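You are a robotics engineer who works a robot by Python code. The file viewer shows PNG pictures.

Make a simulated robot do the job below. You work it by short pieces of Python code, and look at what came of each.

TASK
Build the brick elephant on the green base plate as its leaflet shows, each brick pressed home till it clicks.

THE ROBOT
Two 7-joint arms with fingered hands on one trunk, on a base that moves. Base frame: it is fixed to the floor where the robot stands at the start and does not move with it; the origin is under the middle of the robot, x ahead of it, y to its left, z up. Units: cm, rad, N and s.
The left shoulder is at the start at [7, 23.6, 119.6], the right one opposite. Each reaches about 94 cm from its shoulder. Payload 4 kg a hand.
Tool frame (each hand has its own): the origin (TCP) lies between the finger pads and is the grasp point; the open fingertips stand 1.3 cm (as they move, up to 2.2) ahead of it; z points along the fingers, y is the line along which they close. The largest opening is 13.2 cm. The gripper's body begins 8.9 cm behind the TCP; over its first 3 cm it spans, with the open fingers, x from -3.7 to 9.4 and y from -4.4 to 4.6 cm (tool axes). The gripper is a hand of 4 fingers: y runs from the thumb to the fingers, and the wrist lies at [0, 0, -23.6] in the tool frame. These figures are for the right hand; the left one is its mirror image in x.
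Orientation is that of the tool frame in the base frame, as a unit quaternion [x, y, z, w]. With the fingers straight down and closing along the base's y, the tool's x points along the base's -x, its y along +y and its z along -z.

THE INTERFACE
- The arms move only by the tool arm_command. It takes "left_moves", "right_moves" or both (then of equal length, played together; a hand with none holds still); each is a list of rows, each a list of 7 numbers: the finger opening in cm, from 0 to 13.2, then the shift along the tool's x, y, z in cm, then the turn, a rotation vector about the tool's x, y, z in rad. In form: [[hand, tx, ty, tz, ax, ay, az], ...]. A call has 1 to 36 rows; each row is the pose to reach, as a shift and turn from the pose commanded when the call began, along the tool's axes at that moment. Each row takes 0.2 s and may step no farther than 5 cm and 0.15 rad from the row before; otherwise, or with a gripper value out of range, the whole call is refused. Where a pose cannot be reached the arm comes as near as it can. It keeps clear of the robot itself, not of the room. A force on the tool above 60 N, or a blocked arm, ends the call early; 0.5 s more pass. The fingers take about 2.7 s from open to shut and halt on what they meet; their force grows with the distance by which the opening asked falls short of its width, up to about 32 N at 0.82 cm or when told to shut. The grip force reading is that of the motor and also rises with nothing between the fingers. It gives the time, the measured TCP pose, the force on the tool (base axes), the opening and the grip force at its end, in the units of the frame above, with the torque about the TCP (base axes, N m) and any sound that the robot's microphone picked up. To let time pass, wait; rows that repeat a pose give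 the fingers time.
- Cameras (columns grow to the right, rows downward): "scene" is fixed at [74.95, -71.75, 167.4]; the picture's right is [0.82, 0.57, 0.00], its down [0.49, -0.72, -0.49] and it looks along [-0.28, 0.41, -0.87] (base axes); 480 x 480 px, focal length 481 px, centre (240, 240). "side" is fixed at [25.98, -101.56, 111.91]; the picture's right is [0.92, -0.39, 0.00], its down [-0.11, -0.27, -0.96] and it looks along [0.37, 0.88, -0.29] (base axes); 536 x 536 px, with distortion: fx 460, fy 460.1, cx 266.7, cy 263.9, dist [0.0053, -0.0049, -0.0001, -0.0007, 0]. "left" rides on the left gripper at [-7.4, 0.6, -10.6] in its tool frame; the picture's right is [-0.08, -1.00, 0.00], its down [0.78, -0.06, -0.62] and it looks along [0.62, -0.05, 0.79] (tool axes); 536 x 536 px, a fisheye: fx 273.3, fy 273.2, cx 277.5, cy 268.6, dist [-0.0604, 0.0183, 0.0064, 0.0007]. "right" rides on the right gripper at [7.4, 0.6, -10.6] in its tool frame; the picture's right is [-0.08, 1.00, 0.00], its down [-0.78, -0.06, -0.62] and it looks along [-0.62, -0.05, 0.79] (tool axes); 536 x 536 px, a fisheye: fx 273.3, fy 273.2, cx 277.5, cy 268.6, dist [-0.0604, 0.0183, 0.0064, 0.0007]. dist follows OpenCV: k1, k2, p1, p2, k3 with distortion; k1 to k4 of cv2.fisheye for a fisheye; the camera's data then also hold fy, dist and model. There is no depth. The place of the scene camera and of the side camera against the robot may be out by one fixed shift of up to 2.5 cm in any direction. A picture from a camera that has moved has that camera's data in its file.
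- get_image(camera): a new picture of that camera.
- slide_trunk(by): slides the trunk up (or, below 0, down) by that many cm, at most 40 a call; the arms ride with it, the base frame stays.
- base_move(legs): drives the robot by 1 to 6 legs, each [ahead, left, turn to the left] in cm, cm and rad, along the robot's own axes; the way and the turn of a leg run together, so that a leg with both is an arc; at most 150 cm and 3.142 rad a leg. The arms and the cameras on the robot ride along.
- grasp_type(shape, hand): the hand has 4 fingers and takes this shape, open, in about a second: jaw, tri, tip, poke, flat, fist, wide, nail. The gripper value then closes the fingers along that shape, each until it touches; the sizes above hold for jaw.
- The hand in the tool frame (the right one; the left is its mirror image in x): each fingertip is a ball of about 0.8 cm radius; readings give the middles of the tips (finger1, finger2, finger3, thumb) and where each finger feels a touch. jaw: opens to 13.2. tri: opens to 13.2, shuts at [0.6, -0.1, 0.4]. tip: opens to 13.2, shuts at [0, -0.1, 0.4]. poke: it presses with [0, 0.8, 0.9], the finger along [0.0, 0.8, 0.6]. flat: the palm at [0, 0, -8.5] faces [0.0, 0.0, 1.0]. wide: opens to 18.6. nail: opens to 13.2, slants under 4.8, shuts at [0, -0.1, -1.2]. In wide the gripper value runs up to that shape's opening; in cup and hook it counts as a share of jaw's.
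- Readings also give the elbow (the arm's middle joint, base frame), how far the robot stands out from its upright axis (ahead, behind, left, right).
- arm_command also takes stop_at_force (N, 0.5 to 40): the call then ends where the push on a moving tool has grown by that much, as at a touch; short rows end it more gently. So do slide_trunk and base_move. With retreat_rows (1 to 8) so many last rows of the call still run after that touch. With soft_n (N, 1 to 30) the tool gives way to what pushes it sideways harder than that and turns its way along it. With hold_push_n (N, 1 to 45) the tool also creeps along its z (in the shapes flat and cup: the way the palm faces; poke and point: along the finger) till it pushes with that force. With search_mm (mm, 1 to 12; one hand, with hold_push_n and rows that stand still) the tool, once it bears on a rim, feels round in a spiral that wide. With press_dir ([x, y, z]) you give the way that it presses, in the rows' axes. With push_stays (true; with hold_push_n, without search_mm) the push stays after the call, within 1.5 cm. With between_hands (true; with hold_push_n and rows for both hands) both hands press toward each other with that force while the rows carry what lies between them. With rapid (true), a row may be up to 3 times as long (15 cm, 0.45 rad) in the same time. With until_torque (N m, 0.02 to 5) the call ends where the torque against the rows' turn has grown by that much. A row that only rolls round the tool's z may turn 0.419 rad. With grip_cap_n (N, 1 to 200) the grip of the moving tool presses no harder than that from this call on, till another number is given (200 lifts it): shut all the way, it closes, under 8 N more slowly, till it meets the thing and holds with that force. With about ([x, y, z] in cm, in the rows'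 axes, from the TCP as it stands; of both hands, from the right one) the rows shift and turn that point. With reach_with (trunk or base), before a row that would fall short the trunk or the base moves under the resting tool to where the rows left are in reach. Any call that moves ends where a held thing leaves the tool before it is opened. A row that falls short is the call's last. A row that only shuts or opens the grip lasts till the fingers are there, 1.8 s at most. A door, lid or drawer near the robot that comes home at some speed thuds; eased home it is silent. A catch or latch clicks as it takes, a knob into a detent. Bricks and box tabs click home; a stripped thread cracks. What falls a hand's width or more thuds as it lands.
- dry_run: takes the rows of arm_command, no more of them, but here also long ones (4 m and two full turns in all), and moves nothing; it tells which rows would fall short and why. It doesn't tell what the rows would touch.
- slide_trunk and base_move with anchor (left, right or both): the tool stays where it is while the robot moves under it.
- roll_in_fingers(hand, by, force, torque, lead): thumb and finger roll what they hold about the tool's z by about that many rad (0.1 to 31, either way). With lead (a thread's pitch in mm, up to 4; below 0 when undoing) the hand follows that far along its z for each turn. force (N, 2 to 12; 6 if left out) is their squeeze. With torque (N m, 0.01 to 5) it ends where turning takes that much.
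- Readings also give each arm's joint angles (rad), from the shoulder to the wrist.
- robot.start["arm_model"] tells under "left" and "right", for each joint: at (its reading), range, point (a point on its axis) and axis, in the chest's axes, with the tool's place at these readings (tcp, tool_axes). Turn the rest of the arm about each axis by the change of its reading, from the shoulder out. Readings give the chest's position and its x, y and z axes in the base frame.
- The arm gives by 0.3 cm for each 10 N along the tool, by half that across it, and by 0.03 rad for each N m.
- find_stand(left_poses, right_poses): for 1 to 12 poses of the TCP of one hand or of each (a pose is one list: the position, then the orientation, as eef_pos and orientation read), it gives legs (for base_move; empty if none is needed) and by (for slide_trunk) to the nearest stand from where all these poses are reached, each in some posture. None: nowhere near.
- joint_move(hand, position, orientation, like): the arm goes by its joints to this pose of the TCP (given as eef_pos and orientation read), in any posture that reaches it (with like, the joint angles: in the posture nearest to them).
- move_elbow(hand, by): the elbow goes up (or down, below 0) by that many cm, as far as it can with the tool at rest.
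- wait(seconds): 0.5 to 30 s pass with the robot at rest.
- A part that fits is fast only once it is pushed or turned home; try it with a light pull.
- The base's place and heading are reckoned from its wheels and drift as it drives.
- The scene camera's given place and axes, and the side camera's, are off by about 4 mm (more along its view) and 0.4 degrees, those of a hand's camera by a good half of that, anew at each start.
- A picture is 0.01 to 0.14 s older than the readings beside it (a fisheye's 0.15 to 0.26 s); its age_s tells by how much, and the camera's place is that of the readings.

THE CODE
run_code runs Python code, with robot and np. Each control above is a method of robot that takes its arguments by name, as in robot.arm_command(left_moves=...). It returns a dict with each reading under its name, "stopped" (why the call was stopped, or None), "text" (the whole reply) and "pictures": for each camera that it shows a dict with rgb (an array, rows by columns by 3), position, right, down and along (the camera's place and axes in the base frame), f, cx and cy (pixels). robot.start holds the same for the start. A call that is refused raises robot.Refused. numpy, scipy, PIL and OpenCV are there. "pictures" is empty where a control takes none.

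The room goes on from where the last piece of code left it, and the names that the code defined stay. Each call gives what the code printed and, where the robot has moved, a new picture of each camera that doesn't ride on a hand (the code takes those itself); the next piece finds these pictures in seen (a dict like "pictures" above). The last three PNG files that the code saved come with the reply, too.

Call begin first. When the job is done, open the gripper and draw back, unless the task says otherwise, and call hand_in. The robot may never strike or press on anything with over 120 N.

Request:
begin()

```text
The code runs in /workdir/runs/start0.
time: 0.0
left_eef_pos: [47.67, -9.22, 103.25]
left_orientation: [0.0, 1.0, 0.001, 0.0]
left_contact_force: [-0.2, -0.5, -0.4]
left_moment: [-0.01, 0.02, 0.01]
left_finger_gap: 13.17
left_gripper_force: 0.1
left_shape: jaw
left_fingertips: [[-2.29, 7.41, 0.48], [0.04, 7.33, 0.52], [2.31, 7.37, 0.54], [-0.08, -7.52, 0.39]]
left_joint angles: [2.086, -0.063, -1.751, 1.471, -1.41, 0.531, -1.611]
left_elbow: [37.39, 17.81, 136.0]
right_eef_pos: [36.93, -50.94, 104.68]
right_orientation: [0.0, 1.0, 0.001, -0.001]
right_contact_force: [0.5, -0.1, 0.0]
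right_moment: [0.03, -0.02, -0.02]
right_finger_gap: 13.17
right_gripper_force: 0.0
right_shape: jaw
right_fingertips: [[2.3, 7.39, 0.51], [-0.13, 7.4, 0.41], [-2.27, 7.43, 0.54], [0.02, -7.47, 0.4]]
right_joint angles: [0.124, 2.25, -0.18, 2.009, -1.225, 0.588, 0.438]
right_elbow: [7.45, -50.7, 141.35]
trunk travel left (down, up): [-67.5, 26.5]
robot x, y, heading: [-0.15, -0.22, -0.009]
stands out: [57.7, 28.8, 29.4, 59.8]
chest position: [0.37, -0.18, 119.54]
chest axes: [[1.0, 0.0, -0.0028], [0.0, 1.0, 0.0021], [0.0028, -0.0021, 1.0]]
at 0 s; pictures: scene, side
```

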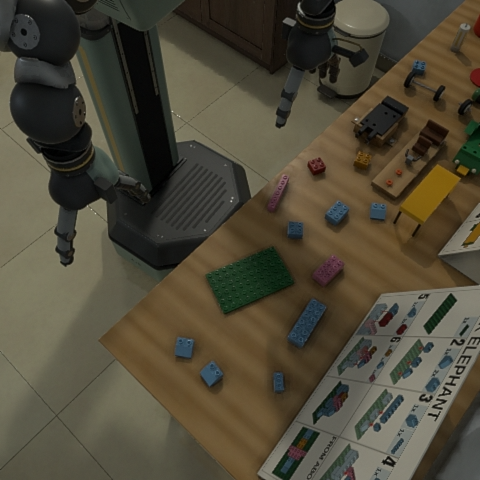

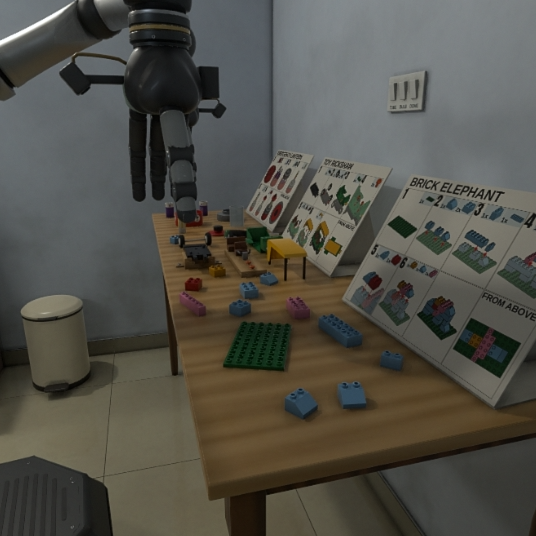

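```python
import numpy as np, cv2, os
from PIL import Image
print(robot.start.keys())
print(robot.start['arm_model'])
def save(rgb,name,scale=1,crop=None):
    im=Image.fromarray(np.asarray(rgb).astype(np.uint8))
    if crop: im=im.crop(crop)
    if scale!=1: im=im.resize((int(im.width*scale),int(im.height*scale)),Image.LANCZOS)
    im.save(name)
P={}
for c in ['left','right','side','scene']:
    r=robot.get_image(camera=c)
    P[c]=r['pictures'][c]
    print(c,{k:v for k,v in P[c].items() if k!='rgb'})
print(r.keys())
save(P['left']['rgb'],'l.png',1.6); save(P['right']['rgb'],'r.png',1.6); save(P['side']['rgb'],'s.png',4,(330,160,536,420))
```

```text
dict_keys(['stopped', 'text', 'time', 'left_eef_pos', 'left_orientation', 'left_contact_force', 'left_moment', 'left_finger_gap', 'left_gripper_force', 'left_shape', 'left_fingertips', 'left_joint angles', 'left_elbow', 'right_eef_pos', 'right_orientation', 'right_contact_force', 'right_moment', 'right_finger_gap', 'right_gripper_force', 'right_shape', 'right_fingertips', 'right_joint angles', 'right_elbow', 'trunk travel left (down, up)', 'robot x, y, heading', 'stands out', 'chest position', 'chest axes', 'pictures', 'arm_model'])
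{'left': {'at': [2.08567, -0.06301, -1.75057, 1.47201, -1.41005, 0.53006, -1.61024], 'range': [[-1.15192, 2.96706], [-0.40143, 2.56563], [-2.56563, 2.56563], [0.03491, 2.51327], [-1.46608, 1.46608], [-2.00713, 2.00713], [-3.00197, 3.00197]], 'point': [[6.66, 16.48, 0.01], [6.67, 23.8, 0.0], [15.7, 23.16, 5.14], [36.9, 18.57, 16.58], [42.96, -8.88, 14.41], [46.96, -8.74, 7.66], [46.99, -8.76, 2.16]], 'axis': [[0.0, -1.0, 0.0021], [-0.4948, 0.0018, 0.869], [-0.8673, 0.0619, -0.4939], [0.4966, 0.1767, -0.8498], [-0.8596, -0.0353, -0.5097], [-0.0391, 0.9992, -0.0034], [-0.0049, 0.0032, 1.0]], 'slides': [False, False, False, False, False, False, False], 'tcp': [47.08, -8.82, -15.97], 'tool_axes': [[-1.0, 0.0004, -0.0049], [0.0004, 1.0, -0.0032], [0.0049, -0.0032, -1.0]]}, 'right': {'at': [0.12305, 2.24973, -0.18047, 2.0094, -1.22452, 0.58887, 0.43843], 'range': [[-1.15192, 2.96706], [-0.40143, 2.56563], [-2.56563, 2.56563], [0.03491, 2.51327], [-1.46608, 1.46608], [-2.00713, 2.00713], [-3.00197, 3.00197]], 'point': [[6.66, -15.97, 0.08], [6.66, -23.3, 0.1], [5.84, -31.39, 6.61], [7.04, -50.64, 21.75], [34.28, -46.61, 15.69], [36.16, -50.58, 9.19], [36.19, -50.6, 3.69]], 'axis': [[0.0, -1.0, 0.0021], [-0.9921, -0.0003, -0.1256], [-0.0789, -0.7769, 0.6247], [0.082, 0.6195, 0.7807], [0.3506, -0.7512, 0.5592], [0.9054, 0.4245, 0.0027], [0.0044, -0.003, -1.0]], 'slides': [False, False, False, False, False, False, False], 'tcp': [36.27, -50.65, -14.45], 'tool_axes': [[-1.0, -0.0001, -0.0044], [-0.0001, 1.0, -0.003], [0.0044, -0.003, -1.0]]}}
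left {'position': array([ 55.01,  -8.53, 113.86]), 'right': array([ 7.69e-02, -9.97e-01,  5.00e-04]), 'down': array([-0.7839, -0.0602,  0.618 ]), 'along': array([-0.6161, -0.0479, -0.7862]), 'f': 273.3, 'cx': 277.5, 'cy': 268.6, 'fy': 273.2, 'dist': array([-0.0604,  0.0183,  0.0064,  0.0007]), 'model': 'fisheye', 'age_s': 0.202}
right {'position': array([ 29.54, -50.38, 115.16]), 'right': array([7.70e-02, 9.97e-01, 5.00e-04]), 'down': array([ 0.7855, -0.0609,  0.6158]), 'along': array([ 0.6141, -0.0471, -0.7878]), 'f': 273.3, 'cx': 277.5, 'cy': 268.6, 'fy': 273.2, 'dist': array([-0.0604,  0.0183,  0.0064,  0.0007]), 'model': 'fisheye', 'age_s': 0.153}
side {'position': array([  25.98, -101.56,  111.91]), 'right': array([ 0.922 , -0.3871,  0.    ]), 'down': array([-0.1123, -0.2676, -0.957 ]), 'along': array([ 0.3705,  0.8823, -0.2902]), 'f': 460.0, 'cx': 266.7, 'cy': 263.9, 'fy': 460.1, 'dist': array([ 0.0053, -0.0049, -0.0001, -0.0007,  0.    ]), 'model': 'radial', 'age_s': 0.132}
scene {'position': array([ 74.95, -71.75, 167.4 ]), 'right': array([0.8242, 0.5664, 0.    ]), 'down': array([ 0.4932, -0.7177, -0.4916]), 'along': array([-0.2784,  0.4052, -0.8708]), 'f': 481.2, 'cx': 240.0, 'cy': 240.0, 'age_s': 0.127}
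dict_keys(['stopped', 'text', 'taken', 'pictures'])
at 0 s; pictures: l.png, r.png, s.png
```

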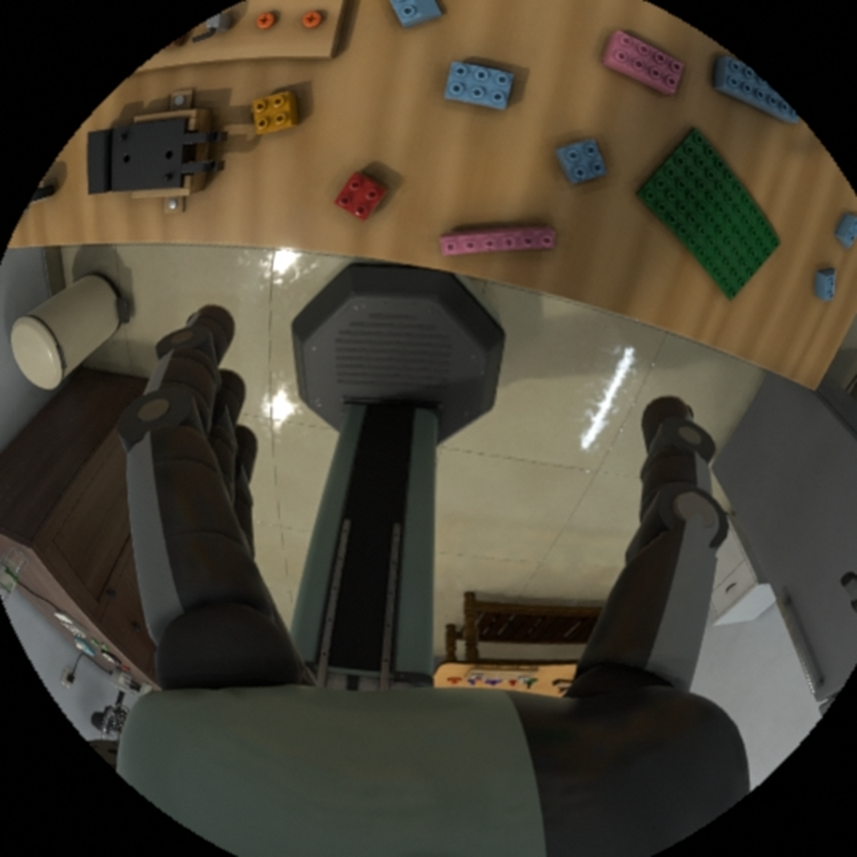

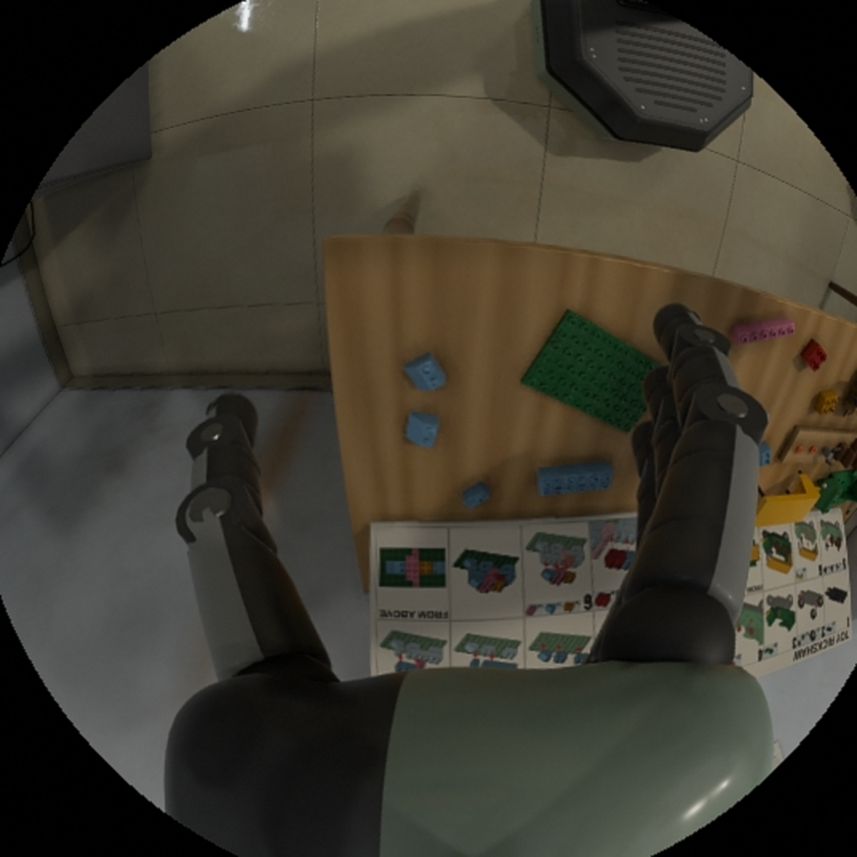

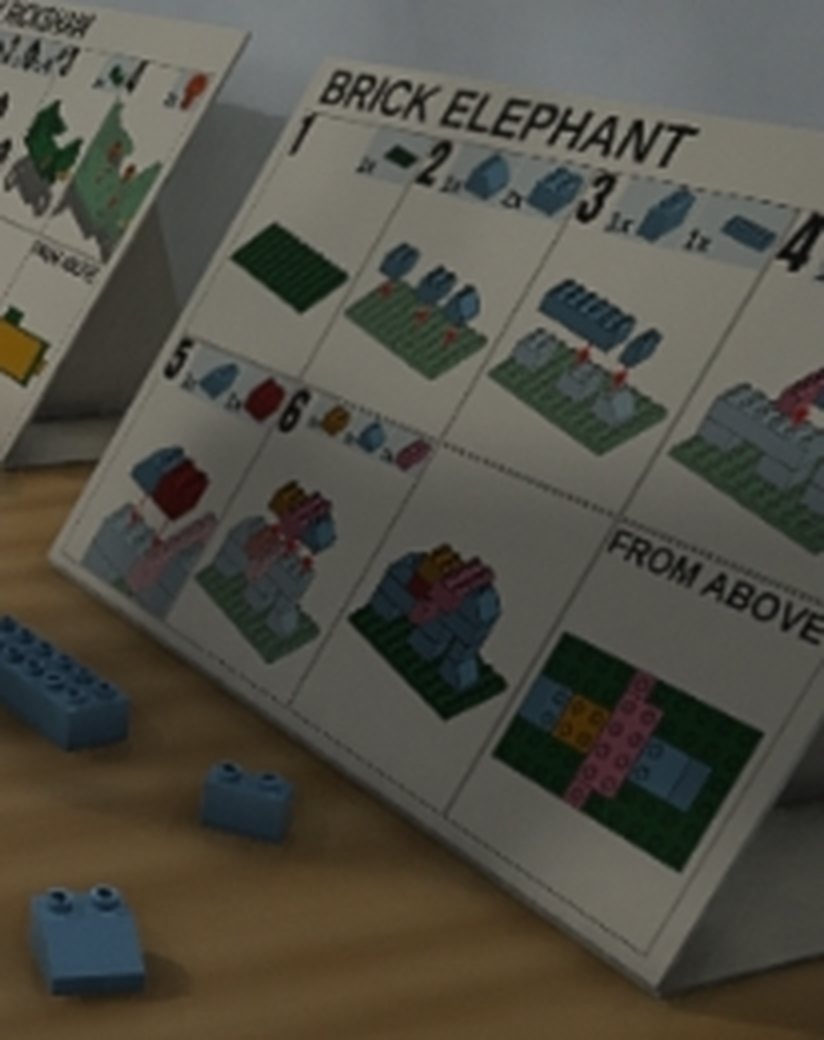

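```python
from scipy.spatial.transform import Rotation as Rot
import scipy.optimize as so
np.set_printoptions(precision=3,suppress=True,linewidth=160)
def camR(p):
    M=np.array([p['right'],p['down'],p['along']],float).T
    U,_,Vt=np.linalg.svd(M); return U@Vt
def proj(p,X):
    X=np.atleast_2d(np.asarray(X,float)); c=(X-np.asarray(p['position']))@camR(p)
    fx=p['f']; fy=p.get('fy',fx)
    m=p.get('model')
    if m=='fisheye':
        r=np.hypot(c[:,0],c[:,1])+1e-12; th=np.arctan2(r,c[:,2]); k=p['dist']
        td=th*(1+k[0]*th**2+k[1]*th**4+k[2]*th**6+k[3]*th**8)
        x=c[:,0]/r*td; y=c[:,1]/r*td
    else:
        x=c[:,0]/c[:,2]; y=c[:,1]/c[:,2]
        if m=='radial':
            k1,k2,p1,p2,k3=p['dist']; r2=x*x+y*y; f=1+k1*r2+k2*r2*r2+k3*r2**3
            x,y=x*f+2*p1*x*y+p2*(r2+2*x*x), y*f+p1*(r2+2*y*y)+2*p2*x*y
    return np.stack([fx*x+p['cx'],fy*y+p['cy']],1)
def ray(p,uv):
    uv=np.atleast_2d(np.asarray(uv,float)); fx=p['f']; fy=p.get('fy',fx)
    x=(uv[:,0]-p['cx'])/fx; y=(uv[:,1]-p['cy'])/fy
    m=p.get('model')
    if m=='fisheye':
        td=np.hypot(x,y)+1e-12; th=td.copy(); k=p['dist']
        for i in range(20):
            f=th*(1+k[0]*th**2+k[1]*th**4+k[2]*th**6+k[3]*th**8)-td
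            th-=f/(1+3*k[0]*th**2+5*k[1]*th**4+7*k[2]*th**6+9*k[3]*th**8)
        c=np.stack([x/td*np.sin(th),y/td*np.sin(th),np.cos(th)],1)
    else:
        if m=='radial':
            u=cv2.undistortPoints(uv.reshape(-1,1,2),np.array([[fx,0,p['cx']],[0,fy,p['cy']],[0,0,1.]]),np.array(p['dist'],float)).reshape(-1,2); x,y=u.T
        c=np.stack([x,y,np.ones_like(x)],1); c/=np.linalg.norm(c,axis=1)[:,None]
    return c@camR(p).T
def onz(p,uv,z):
    d=ray(p,uv); o=np.asarray(p['position'],float); return o+d*((z-o[2])/d[:,2])[:,None]
def tri(obs):
    A=np.zeros((3,3)); b=np.zeros(3)
    for p,uv in obs:
        d=ray(p,uv)[0]; M=np.eye(3)-np.outer(d,d); A+=M; b+=M@np.asarray(p['position'])
    X=np.linalg.solve(A,b)
    return X,[round(float(np.linalg.norm(proj(p,X)[0]-uv)),1) for p,uv in obs]
L,R_,S,C=P['left'],P['right'],P['side'],P['scene']
print('plate c1',tri([(R_,(568/1.6,310/1.6)),(L,(731/1.6,297/1.6)),(C,(206,277)),(S,(223,366))]))
print('plate c2',tri([(R_,(522/1.6,381/1.6)),(L,(779/1.6,241/1.6)),(C,(225,312)),(S,(285,368))]))
print('plate c3',tri([(R_,(628/1.6,430/1.6)),(L,(693/1.6,129/1.6)),(C,(295,282)),(S,(291,324))]))
print('table corner',tri([(R_,(325/1.6,238/1.6)),(C,(99,341)),(S,(208,488))]))
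print('leaflet BR',tri([(R_,(370/1.6,522/1.6)),(C,(258,474)),(S,(494,407))]))
print('leaflet BL',tri([(C,(381,293)),(S,(342,299))]))
print(onz(S,(410,175),95),onz(S,(410,175),100))
print(robot.start['text'])
```

```text
plate c1 (array([ 45.255, -40.041,  76.138]), [5.6, 3.0, 3.1, 5.4])
plate c2 (array([ 53.345, -44.441,  76.384]), [3.6, 3.0, 3.3, 3.2])
plate c3 (array([ 61.147, -30.665,  76.321]), [1.8, 3.2, 2.6, 2.4])
table corner (array([ 36.092, -62.732,  75.38 ]), [7.0, 4.3, 5.0])
leaflet BR (array([ 74.445, -64.7  ,  76.399]), [3.5, 4.4, 3.3])
leaflet BL (array([ 76.558, -23.073,  76.122]), [0.7, 0.7])
[[135.043  29.01   95.   ]] [[102.795  -9.597 100.   ]]
time: 0.0
left_eef_pos: [47.67, -9.22, 103.25]
left_orientation: [0.0, 1.0, 0.001, 0.0]
left_contact_force: [-0.2, -0.5, -0.4]
left_moment: [-0.01, 0.02, 0.01]
left_finger_gap: 13.17
left_gripper_force: 0.1
left_shape: jaw
left_fingertips: [[-2.29, 7.41, 0.48], [0.04, 7.33, 0.52], [2.31, 7.37, 0.54], [-0.08, -7.52, 0.39]]
left_joint angles: [2.086, -0.063, -1.751, 1.471, -1.41, 0.531, -1.611]
left_elbow: [37.39, 17.81, 136.0]
right_eef_pos: [36.93, -50.94, 104.68]
right_orientation: [0.0, 1.0, 0.001, -0.001]
right_contact_force: [0.5, -0.1, 0.0]
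right_moment: [0.03, -0.02, -0.02]
right_finger_gap: 13.17
right_gripper_force: 0.0
right_shape: jaw
right_fingertips: [[2.3, 7.39, 0.51], [-0.13, 7.4, 0.41], [-2.27, 7.43, 0.54], [0.02, -7.47, 0.4]]
right_joint angles: [0.124, 2.25, -0.18, 2.009, -1.225, 0.588, 0.438]
right_elbow: [7.45, -50.7, 141.35]
trunk travel left (down, up): [-67.5, 26.5]
robot x, y, heading: [-0.15, -0.22, -0.009]
stands out: [57.7, 28.8, 29.4, 59.8]
chest position: [0.37, -0.18, 119.54]
chest axes: [[1.0, 0.0, -0.0028], [0.0, 1.0, 0.0021], [0.0028, -0.0021, 1.0]]
at 0 s; pictures: none, as the robot has not moved
```

```python
BL=np.array([76.56,-23.07,76.1]); n=np.array([0.05,1,0]); d=ray(S,(411,175))[0]
TL=S['position']+d*((BL-S['position'])@n)/(d@n); print('TL',TL)
ST=dict(robot.start)
def upd(r):
    for k,v in r.items():
        if k not in('pictures',): ST[k]=v
    return r
def pose(h):
    return np.array(ST[h+'_eef_pos'],float),Rot.from_quat(ST[h+'_orientation'])
GRIP={'left':13.2,'right':13.2}
def brief(r,h=None):
    for hh in ([h] if h else ['left','right']):
        if hh+'_eef_pos' in r:
            print(hh,'t',r.get('time'),'pos',r[hh+'_eef_pos'],'q',r[hh+'_orientation'],'F',r[hh+'_contact_force'],'M',r[hh+'_moment'],'gap',r[hh+'_finger_gap'],'gf',r[hh+'_gripper_force'],'stopped',r['stopped'])
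def Rdown(yaw=0,pitch=0,roll=0):
    # fingers down, closing along base y turned by yaw; pitch>0 tips the fingers toward -tool x
    R0=Rot.from_quat([0,1,0,0])
    return Rot.from_euler('z',yaw)*Rot.from_euler('y',-pitch)*Rot.from_euler('x',roll)*R0
def mkrows(h,pos,R,grip=None,step=4.0,astep=0.12,minrows=1):
    p0,R0=pose(h)
    if pos is None: pos=p0
    if R is None: R=R0
    dp=R0.inv().apply(np.asarray(pos,float)-p0); rv=(R0.inv()*R).as_rotvec()
    n=max(minrows,int(np.ceil(np.linalg.norm(dp)/step)),int(np.ceil(np.linalg.norm(rv)/astep)))
    g=GRIP[h] if grip is None else grip
    return [[g,*(dp*(i+1)/n),*(rv*(i+1)/n)] for i in range(n)]
def cmd(h,rows,**kw):
    rows=[[float(v) for v in r] for r in rows]
    r=upd(robot.arm_command(**{h+'_moves':rows},**kw)); GRIP[h]=rows[-1][0]
    return r
def move(h,pos=None,R=None,grip=None,step=4.0,astep=0.12,verbose=True,minrows=1,**kw):
    rows=mkrows(h,pos,R,grip,step,astep,minrows)
    while len(rows)>36:
        r=cmd(h,rows[:36],**kw)
        if r['stopped']: brief(r,h); return r
        rows=mkrows(h,pos,R,grip,step,astep)
    r=cmd(h,rows,**kw)
    if verbose: brief(r,h)
    return r
def dry(h,pos,R):
    rows=[[float(v) for v in r] for r in mkrows(h,pos,R,None,8,0.24)]
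    r=robot.dry_run(**{h+'_moves':rows}); print(r['text']); return r
def shot(c):
    return robot.get_image(camera=c)['pictures'][c]
dry('right',[64,-44,103],Rdown(0,0.7))
```

```text
TL [ 91.189 -23.801 101.829]
every row is in reach
right fingertips at the last pose, as now bent (base frame): [[62.4, -36.6, 101.2], [64.1, -36.6, 102.7], [65.9, -36.6, 104.2], [64.1, -51.5, 102.8]]
at 0 s; pictures: scene, side
```

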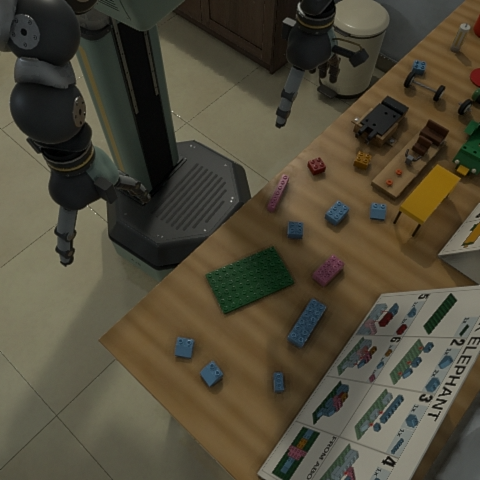

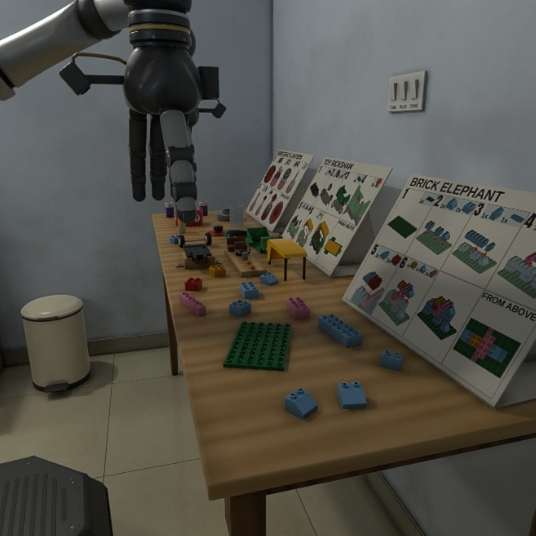

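```python
move('right',[71,-44,99],Rdown(0,0.55))
robot.wait(seconds=0.5)
p=shot('right'); LF=[p]
save(np.rot90(p['rgb'],2),'r.png',2)
```

```text
right t 3.0 pos [71.12, -44.12, 99.12] q [0.001, 0.963, -0.002, 0.271] F [-0.2, 0.1, 0.9] M [-0.01, -0.01, 0.02] gap 13.17 gf 0.0 stopped None
at 4 s; pictures: scene, side, r.png
```

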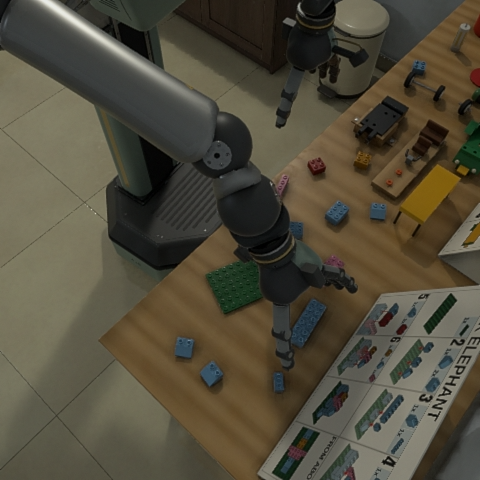

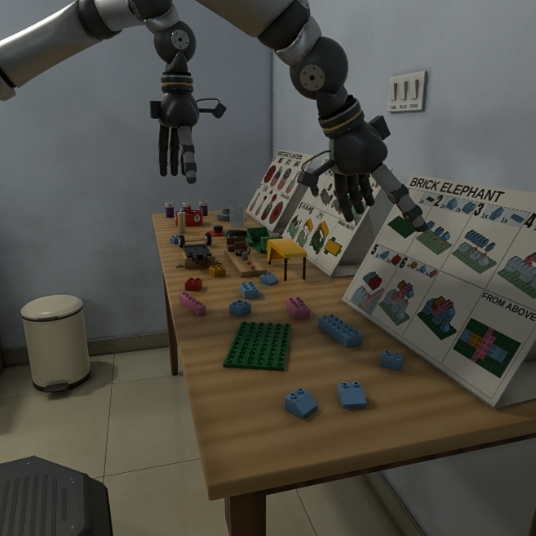

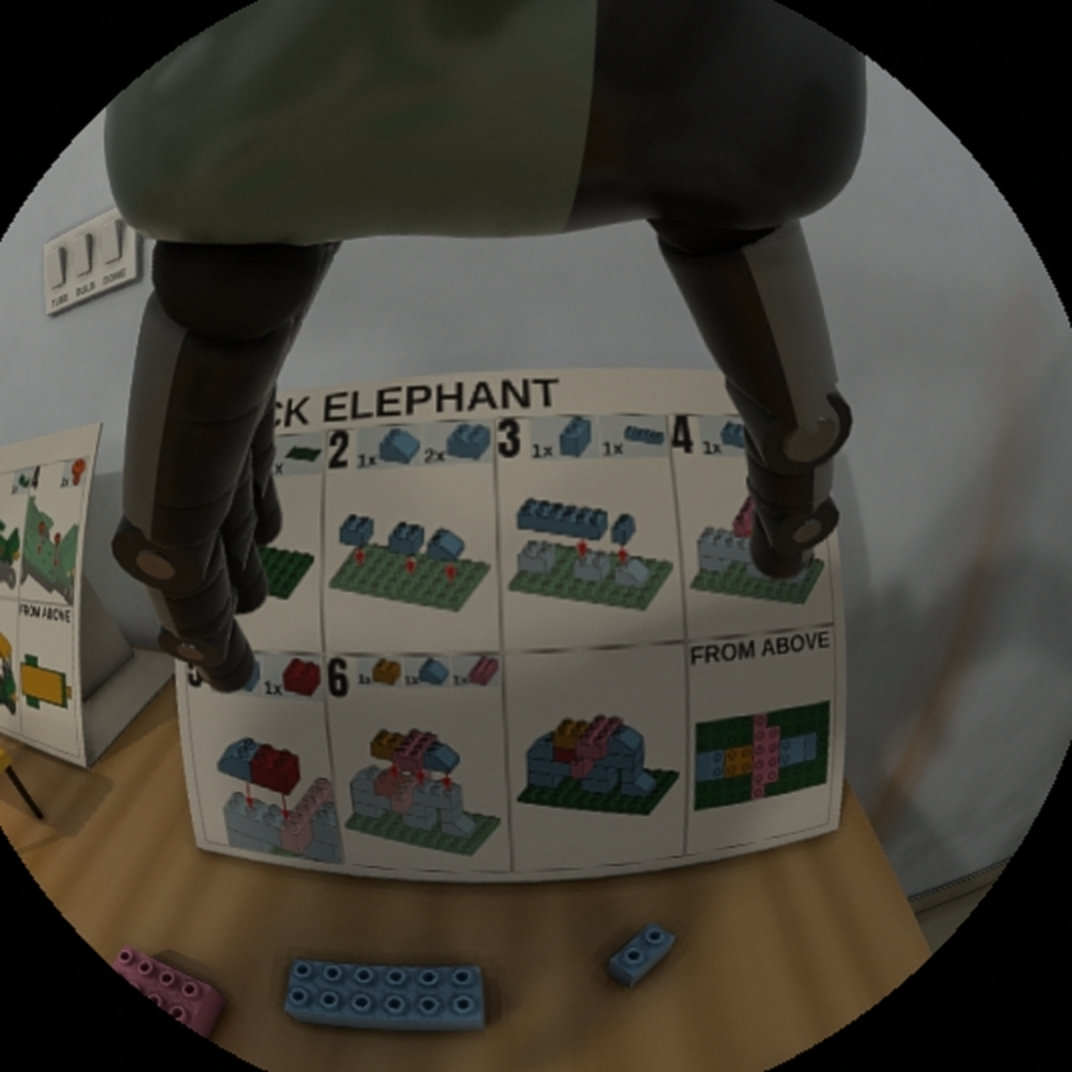

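```python
def cpix(u,v): return (535.5-u/2,535.5-v/2)
BRl,e1=tri([(p,cpix(838,829)),(R_,(370/1.6,522/1.6))]); print(BRl,e1)
print(onz(p,[cpix(196,848),cpix(838,829)],76.0))
ex=np.array([-0.05,-1,0]);ex/=np.linalg.norm(ex); ey=TL-BL; ey-=ex*(ey@ex); ey/=np.linalg.norm(ey); nl=np.cross(ex,ey); print(nl)
def rect(p,O,a,b,ar,br,s):
    us=np.arange(ar[0],ar[1],1/s); vs=np.arange(br[1],br[0],-1/s)
    U,V=np.meshgrid(us,vs); X=np.asarray(O)+U[...,None]*np.asarray(a)+V[...,None]*np.asarray(b)
    uv=proj(p,X.reshape(-1,3)).reshape(*U.shape,2).astype(np.float32)
    return cv2.remap(np.ascontiguousarray(p['rgb']).astype(np.uint8),uv[...,0],uv[...,1],cv2.INTER_CUBIC)
def bright(im,g=0.7,k=1.0):
    return np.clip(255*(k*im/255.)**g,0,255).astype(np.uint8)
save(bright(rect(p,BL,ex,ey,(-3,45),(-3,33),22)),'r.png')
Rl=Rdown(-0.05,1.0)
c=BL+ex*21+ey*7.5+nl*17
tcp=c-Rl.apply([7.4,0.6,-10.6]); print(tcp,(tcp-BL)@nl)
dry('right',tcp,Rl)
```

```text
[ 75.569 -64.412  76.266] [1.0, 0.6]
[[ 78.261 -22.166  76.   ]
 [ 75.833 -64.763  76.   ]]
[-0.868  0.043  0.495]
[ 77.334 -44.736  91.528] 6.021107571937385
every row is in reach
right fingertips at the last pose, as now bent (base frame): [[76.6, -37.2, 89.4], [77.8, -37.3, 91.3], [79.1, -37.3, 93.2], [77.0, -52.1, 91.3]]
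at 4 s; pictures: scene, side, r.png
```

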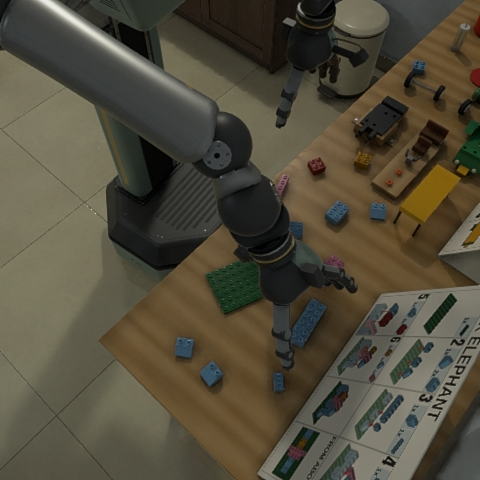

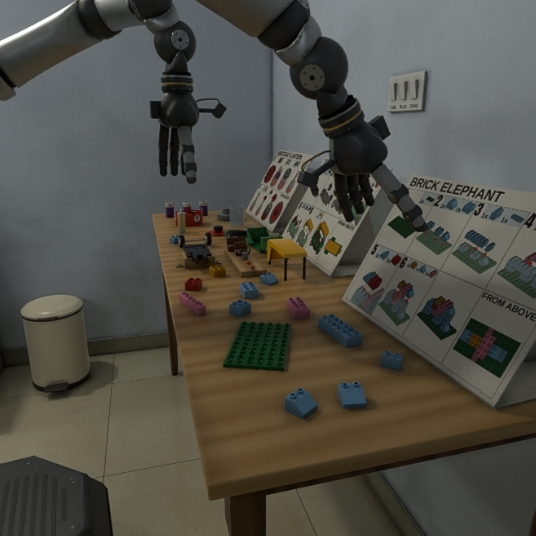

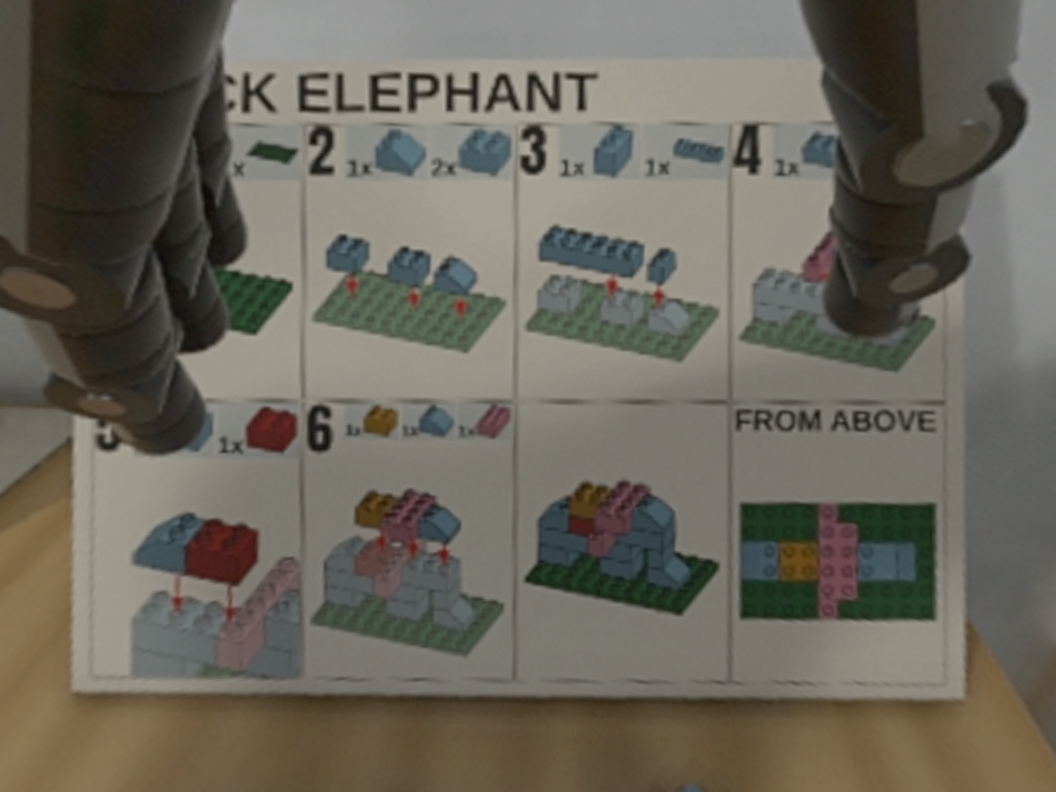

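```python
def lookleaf(a,b,dist=16.5):
    c=BL+ex*a+ey*b+nl*dist
    tcp=c-Rl.apply([7.4,0.6,-10.6])
    move('right',tcp,Rl); robot.wait(seconds=0.5)
    p=shot('right'); LF.append(p); return p
p1=lookleaf(11,6)
save(bright(rect(p1,BL,ex,ey,(0,22),(1,16),50)),'a.png')
p2=lookleaf(30,6)
save(bright(rect(p2,BL,ex,ey,(19,41),(1,16),50)),'b.png')
```

```text
right t 4.9 pos [77.23, -34.51, 89.99] q [0.021, 0.876, -0.01, 0.482] F [0.4, 0.4, 0.0] M [0.01, 0.01, -0.01] gap 13.17 gf 0.2 stopped None
right t 6.9 pos [76.62, -53.68, 89.87] q [0.02, 0.879, -0.013, 0.477] F [-0.1, 0.3, 0.3] M [0.01, 0.01, 0.0] gap 13.17 gf 0.0 stopped None
at 7 s; pictures: scene, side, a.png, b.png
```

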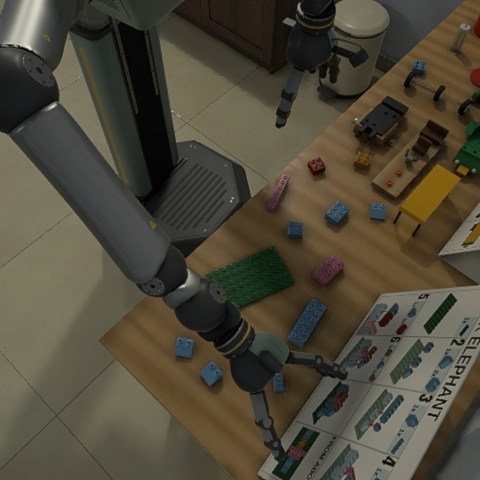

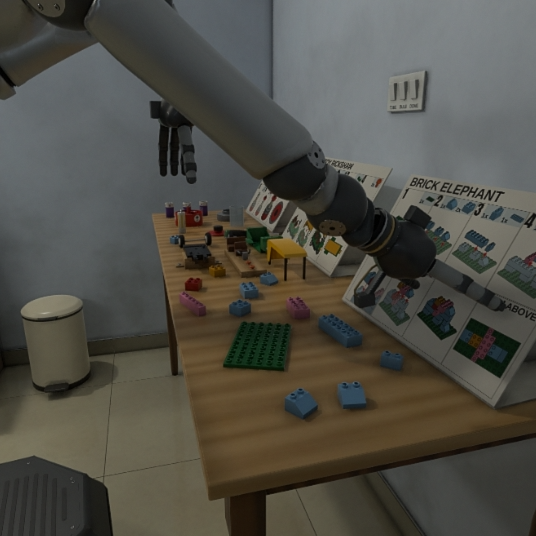

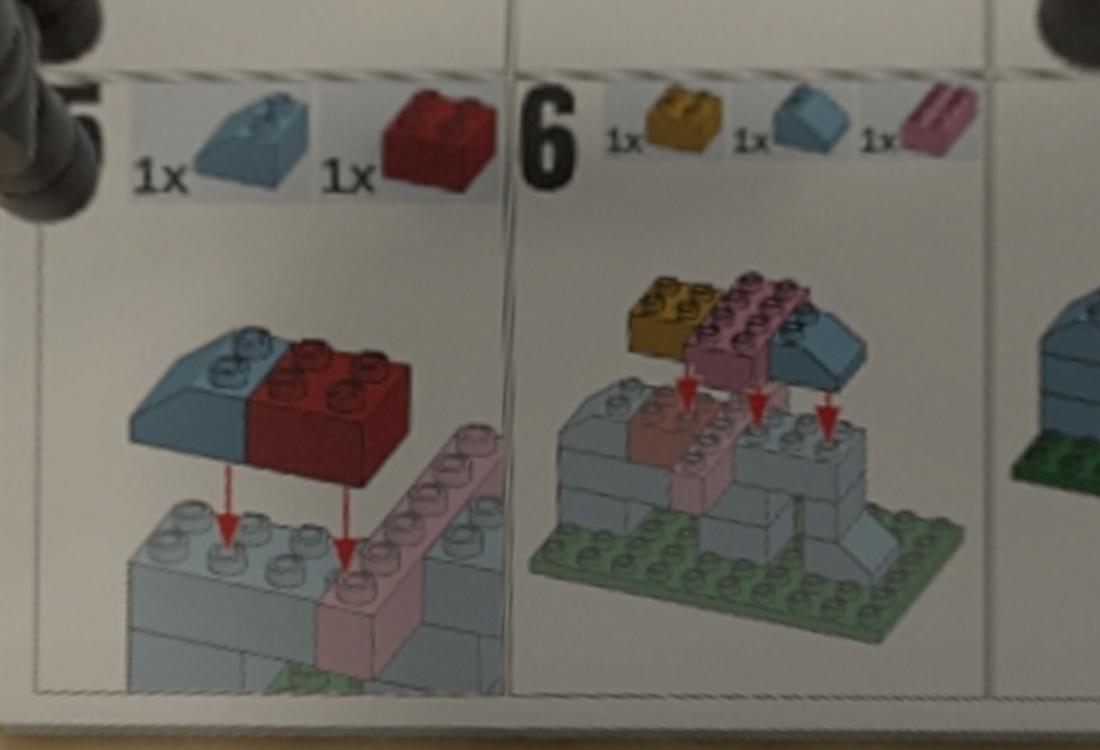

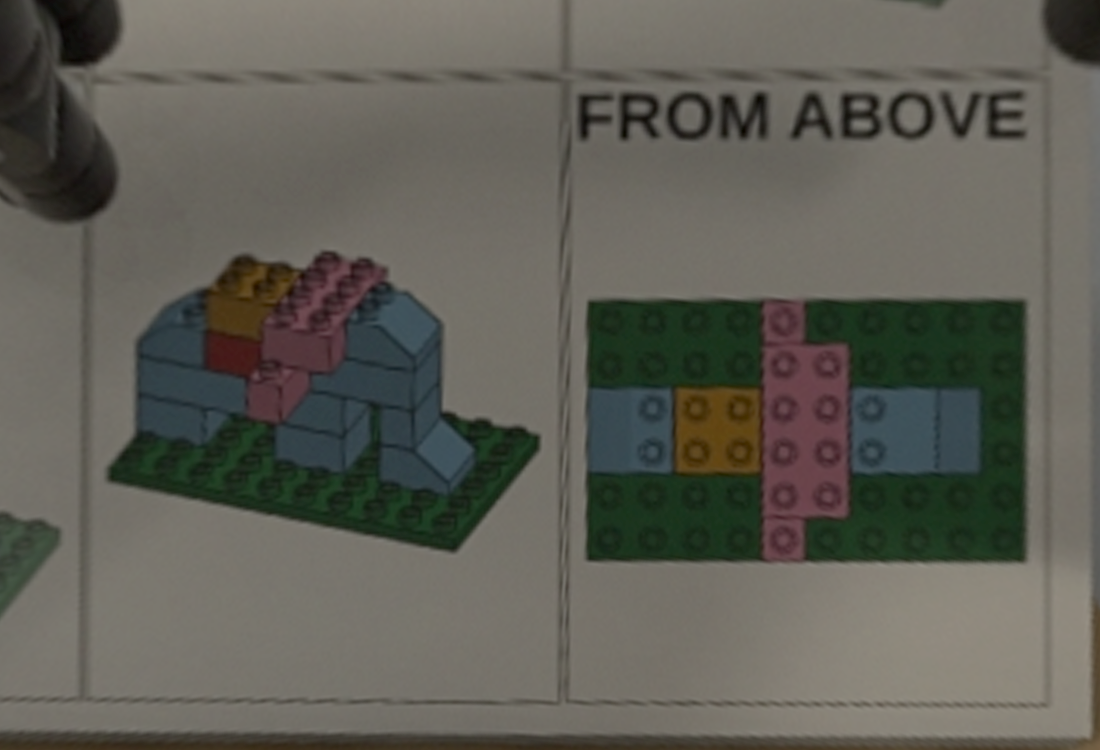

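```python
p3=lookleaf(31,18.5)
save(bright(rect(p3,BL,ex,ey,(19,41),(13,28),50)),'a.png')
p4=lookleaf(13,18.5)
save(bright(rect(p4,BL,ex,ey,(2,24),(13,28),50)),'b.png')
```

```text
right t 9.2 pos [82.69, -55.13, 101.09] q [0.025, 0.877, -0.012, 0.479] F [0.0, 0.0, 0.3] M [-0.01, 0.03, -0.01] gap 13.17 gf 0.0 stopped None
right t 11.2 pos [83.29, -37.1, 101.14] q [0.022, 0.877, -0.01, 0.48] F [0.2, -0.2, -0.2] M [0.02, 0.02, 0.03] gap 13.17 gf 0.0 stopped None
at 12 s; pictures: scene, side, a.png, b.png
```

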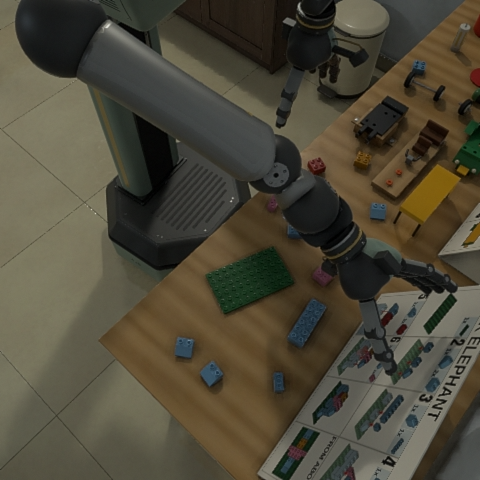

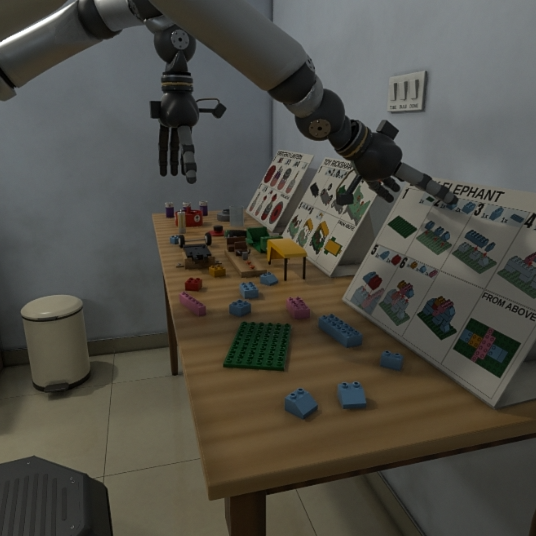

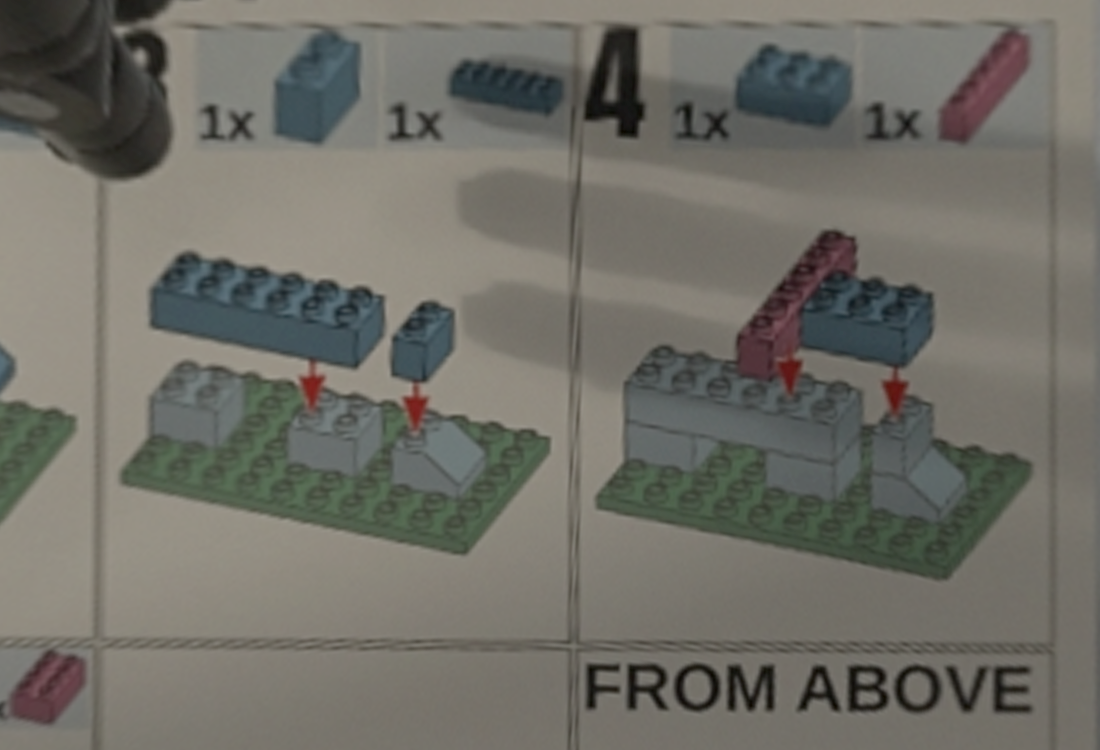

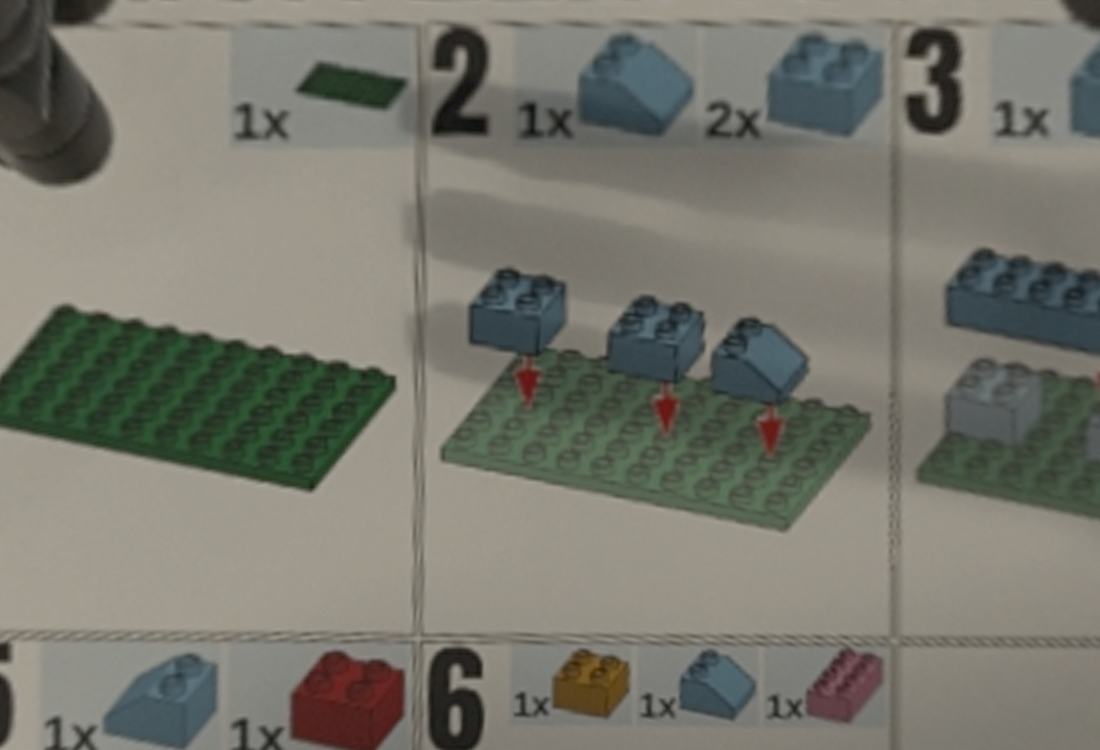

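```python
move('right',[70,-38,101],Rdown(0,0.6))
move('right',[60,-38,92],Rdown(0,0.0))
robot.wait(seconds=0.5)
p=shot('right')
def top(p,xr,yr,z,s):
    # picture: up = +x, right = -y
    return rect(p,[0,0,z],[0,-1,0],[1,0,0],(-yr[1],-yr[0]),xr,s)
save(np.rot90(p['rgb'],2),'r.png',2)
save(bright(top(p,(35,80),(-65,-10),76,20)),'a.png')
SV=[p]
```

```text
right t 13.0 pos [70.41, -38.17, 100.64] q [-0.002, 0.955, -0.001, 0.296] F [0.1, -0.1, 0.7] M [-0.01, 0.01, -0.02] gap 13.17 gf 0.0 stopped None
right t 15.0 pos [59.73, -37.52, 92.04] q [0.001, 1.0, -0.001, -0.002] F [-0.6, 0.0, -0.7] M [-0.01, -0.01, 0.01] gap 13.17 gf 0.0 stopped None
at 15 s; pictures: scene, side, r.png, a.png
```

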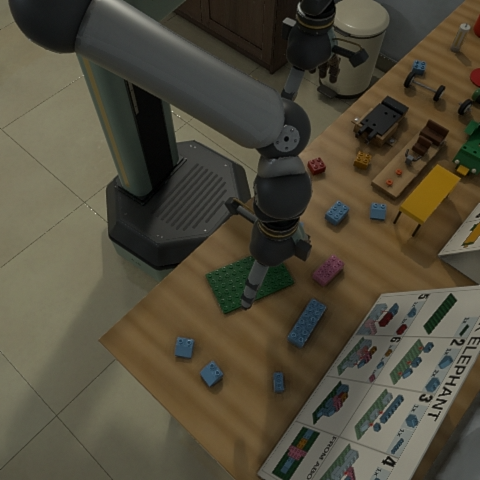

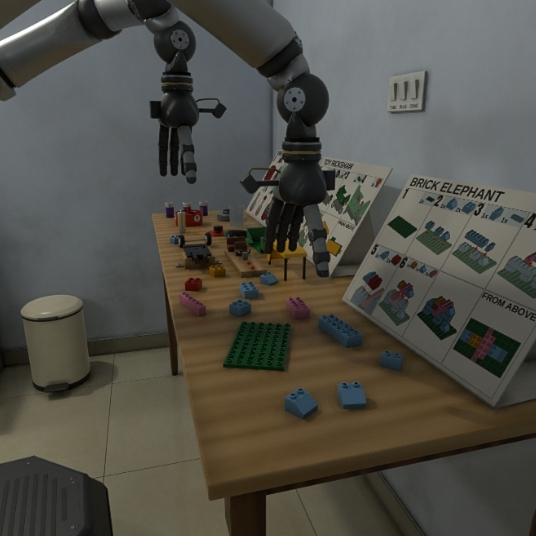

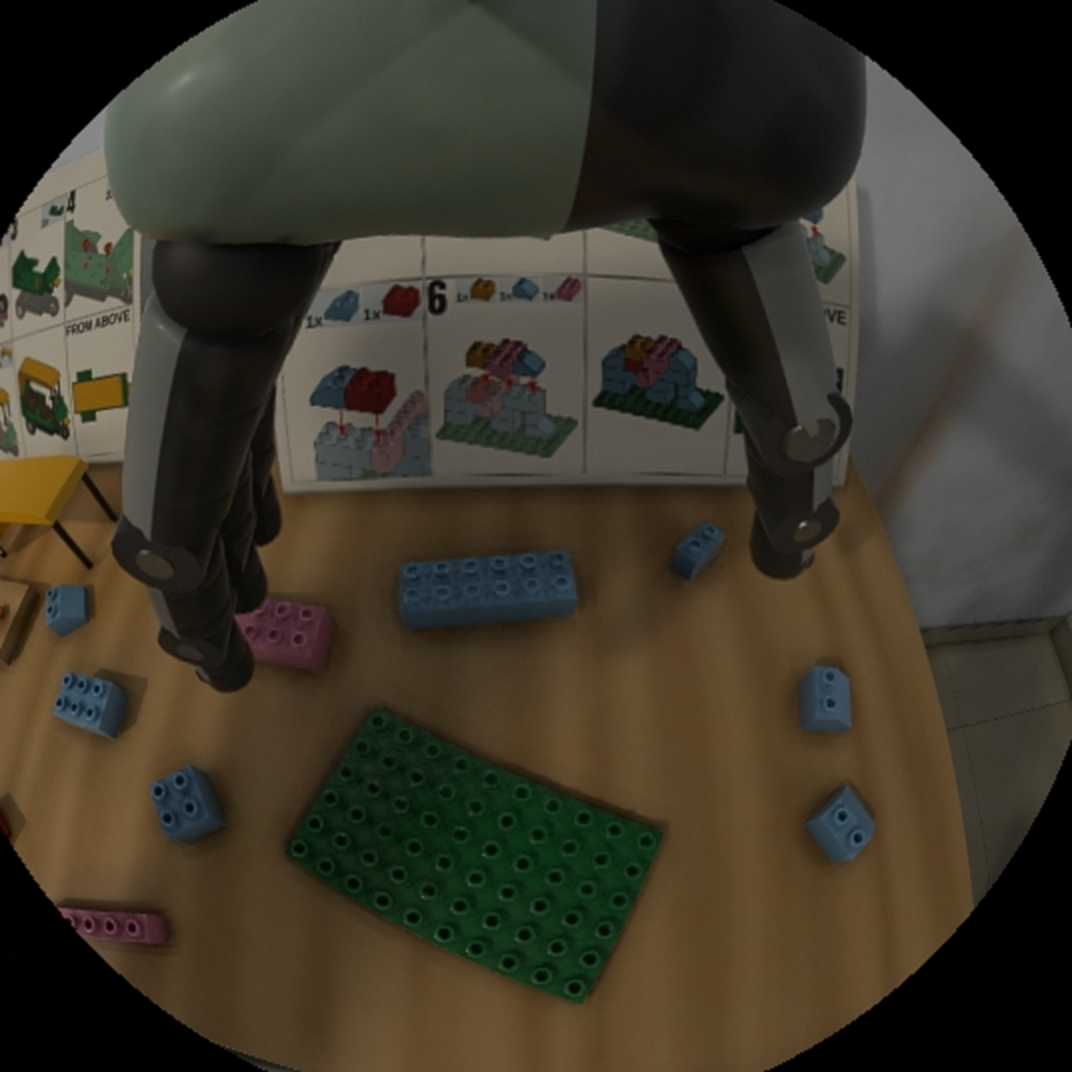

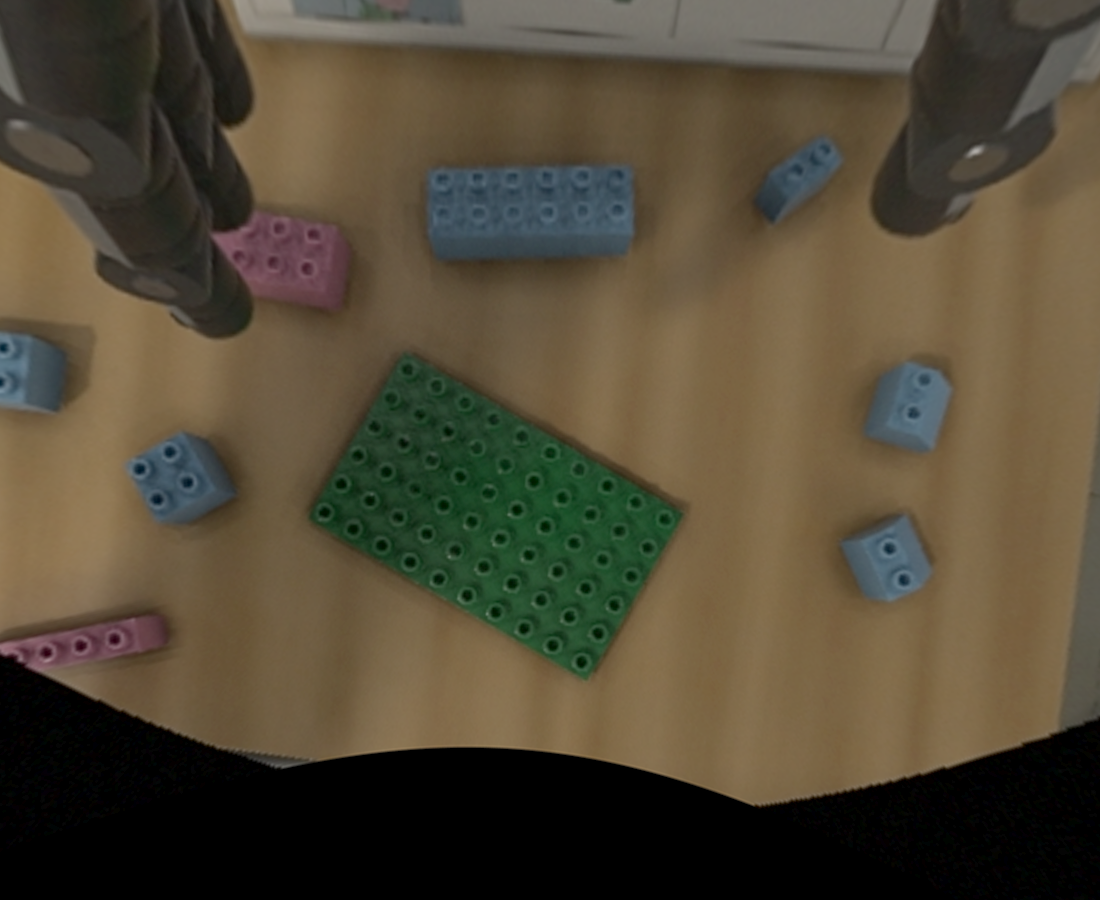

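```python
print(onz(C,[(418,67),(362,160),(317,166),(377,211)],77))
dry('left',[60,22,103],Rdown(0,0))
move('left',[60,22,103],Rdown(0,0))
robot.wait(seconds=0.5)
pl=shot('left')
save(pl['rgb'],'l.png',2)
save(bright(top(pl,(35,75),(-15,50),77,17)),'a.png')
```

```text
[[55.301 41.917 77.   ]
 [57.599  4.788 77.   ]
 [49.67  -2.84  77.   ]
 [67.052 -6.23  77.   ]]
every row is in reach
left fingertips at the last pose, as now bent (base frame): [[62.2, 29.6, 102.5], [59.9, 29.6, 102.5], [57.6, 29.6, 102.5], [59.9, 14.6, 102.7]]
left t 18.3 pos [60.31, 22.31, 103.13] q [0.0, 1.0, 0.001, -0.001] F [0.2, -0.3, -0.3] M [0.02, -0.01, 0.02] gap 13.18 gf 0.1 stopped None
at 19 s; pictures: scene, side, l.png, a.png
```

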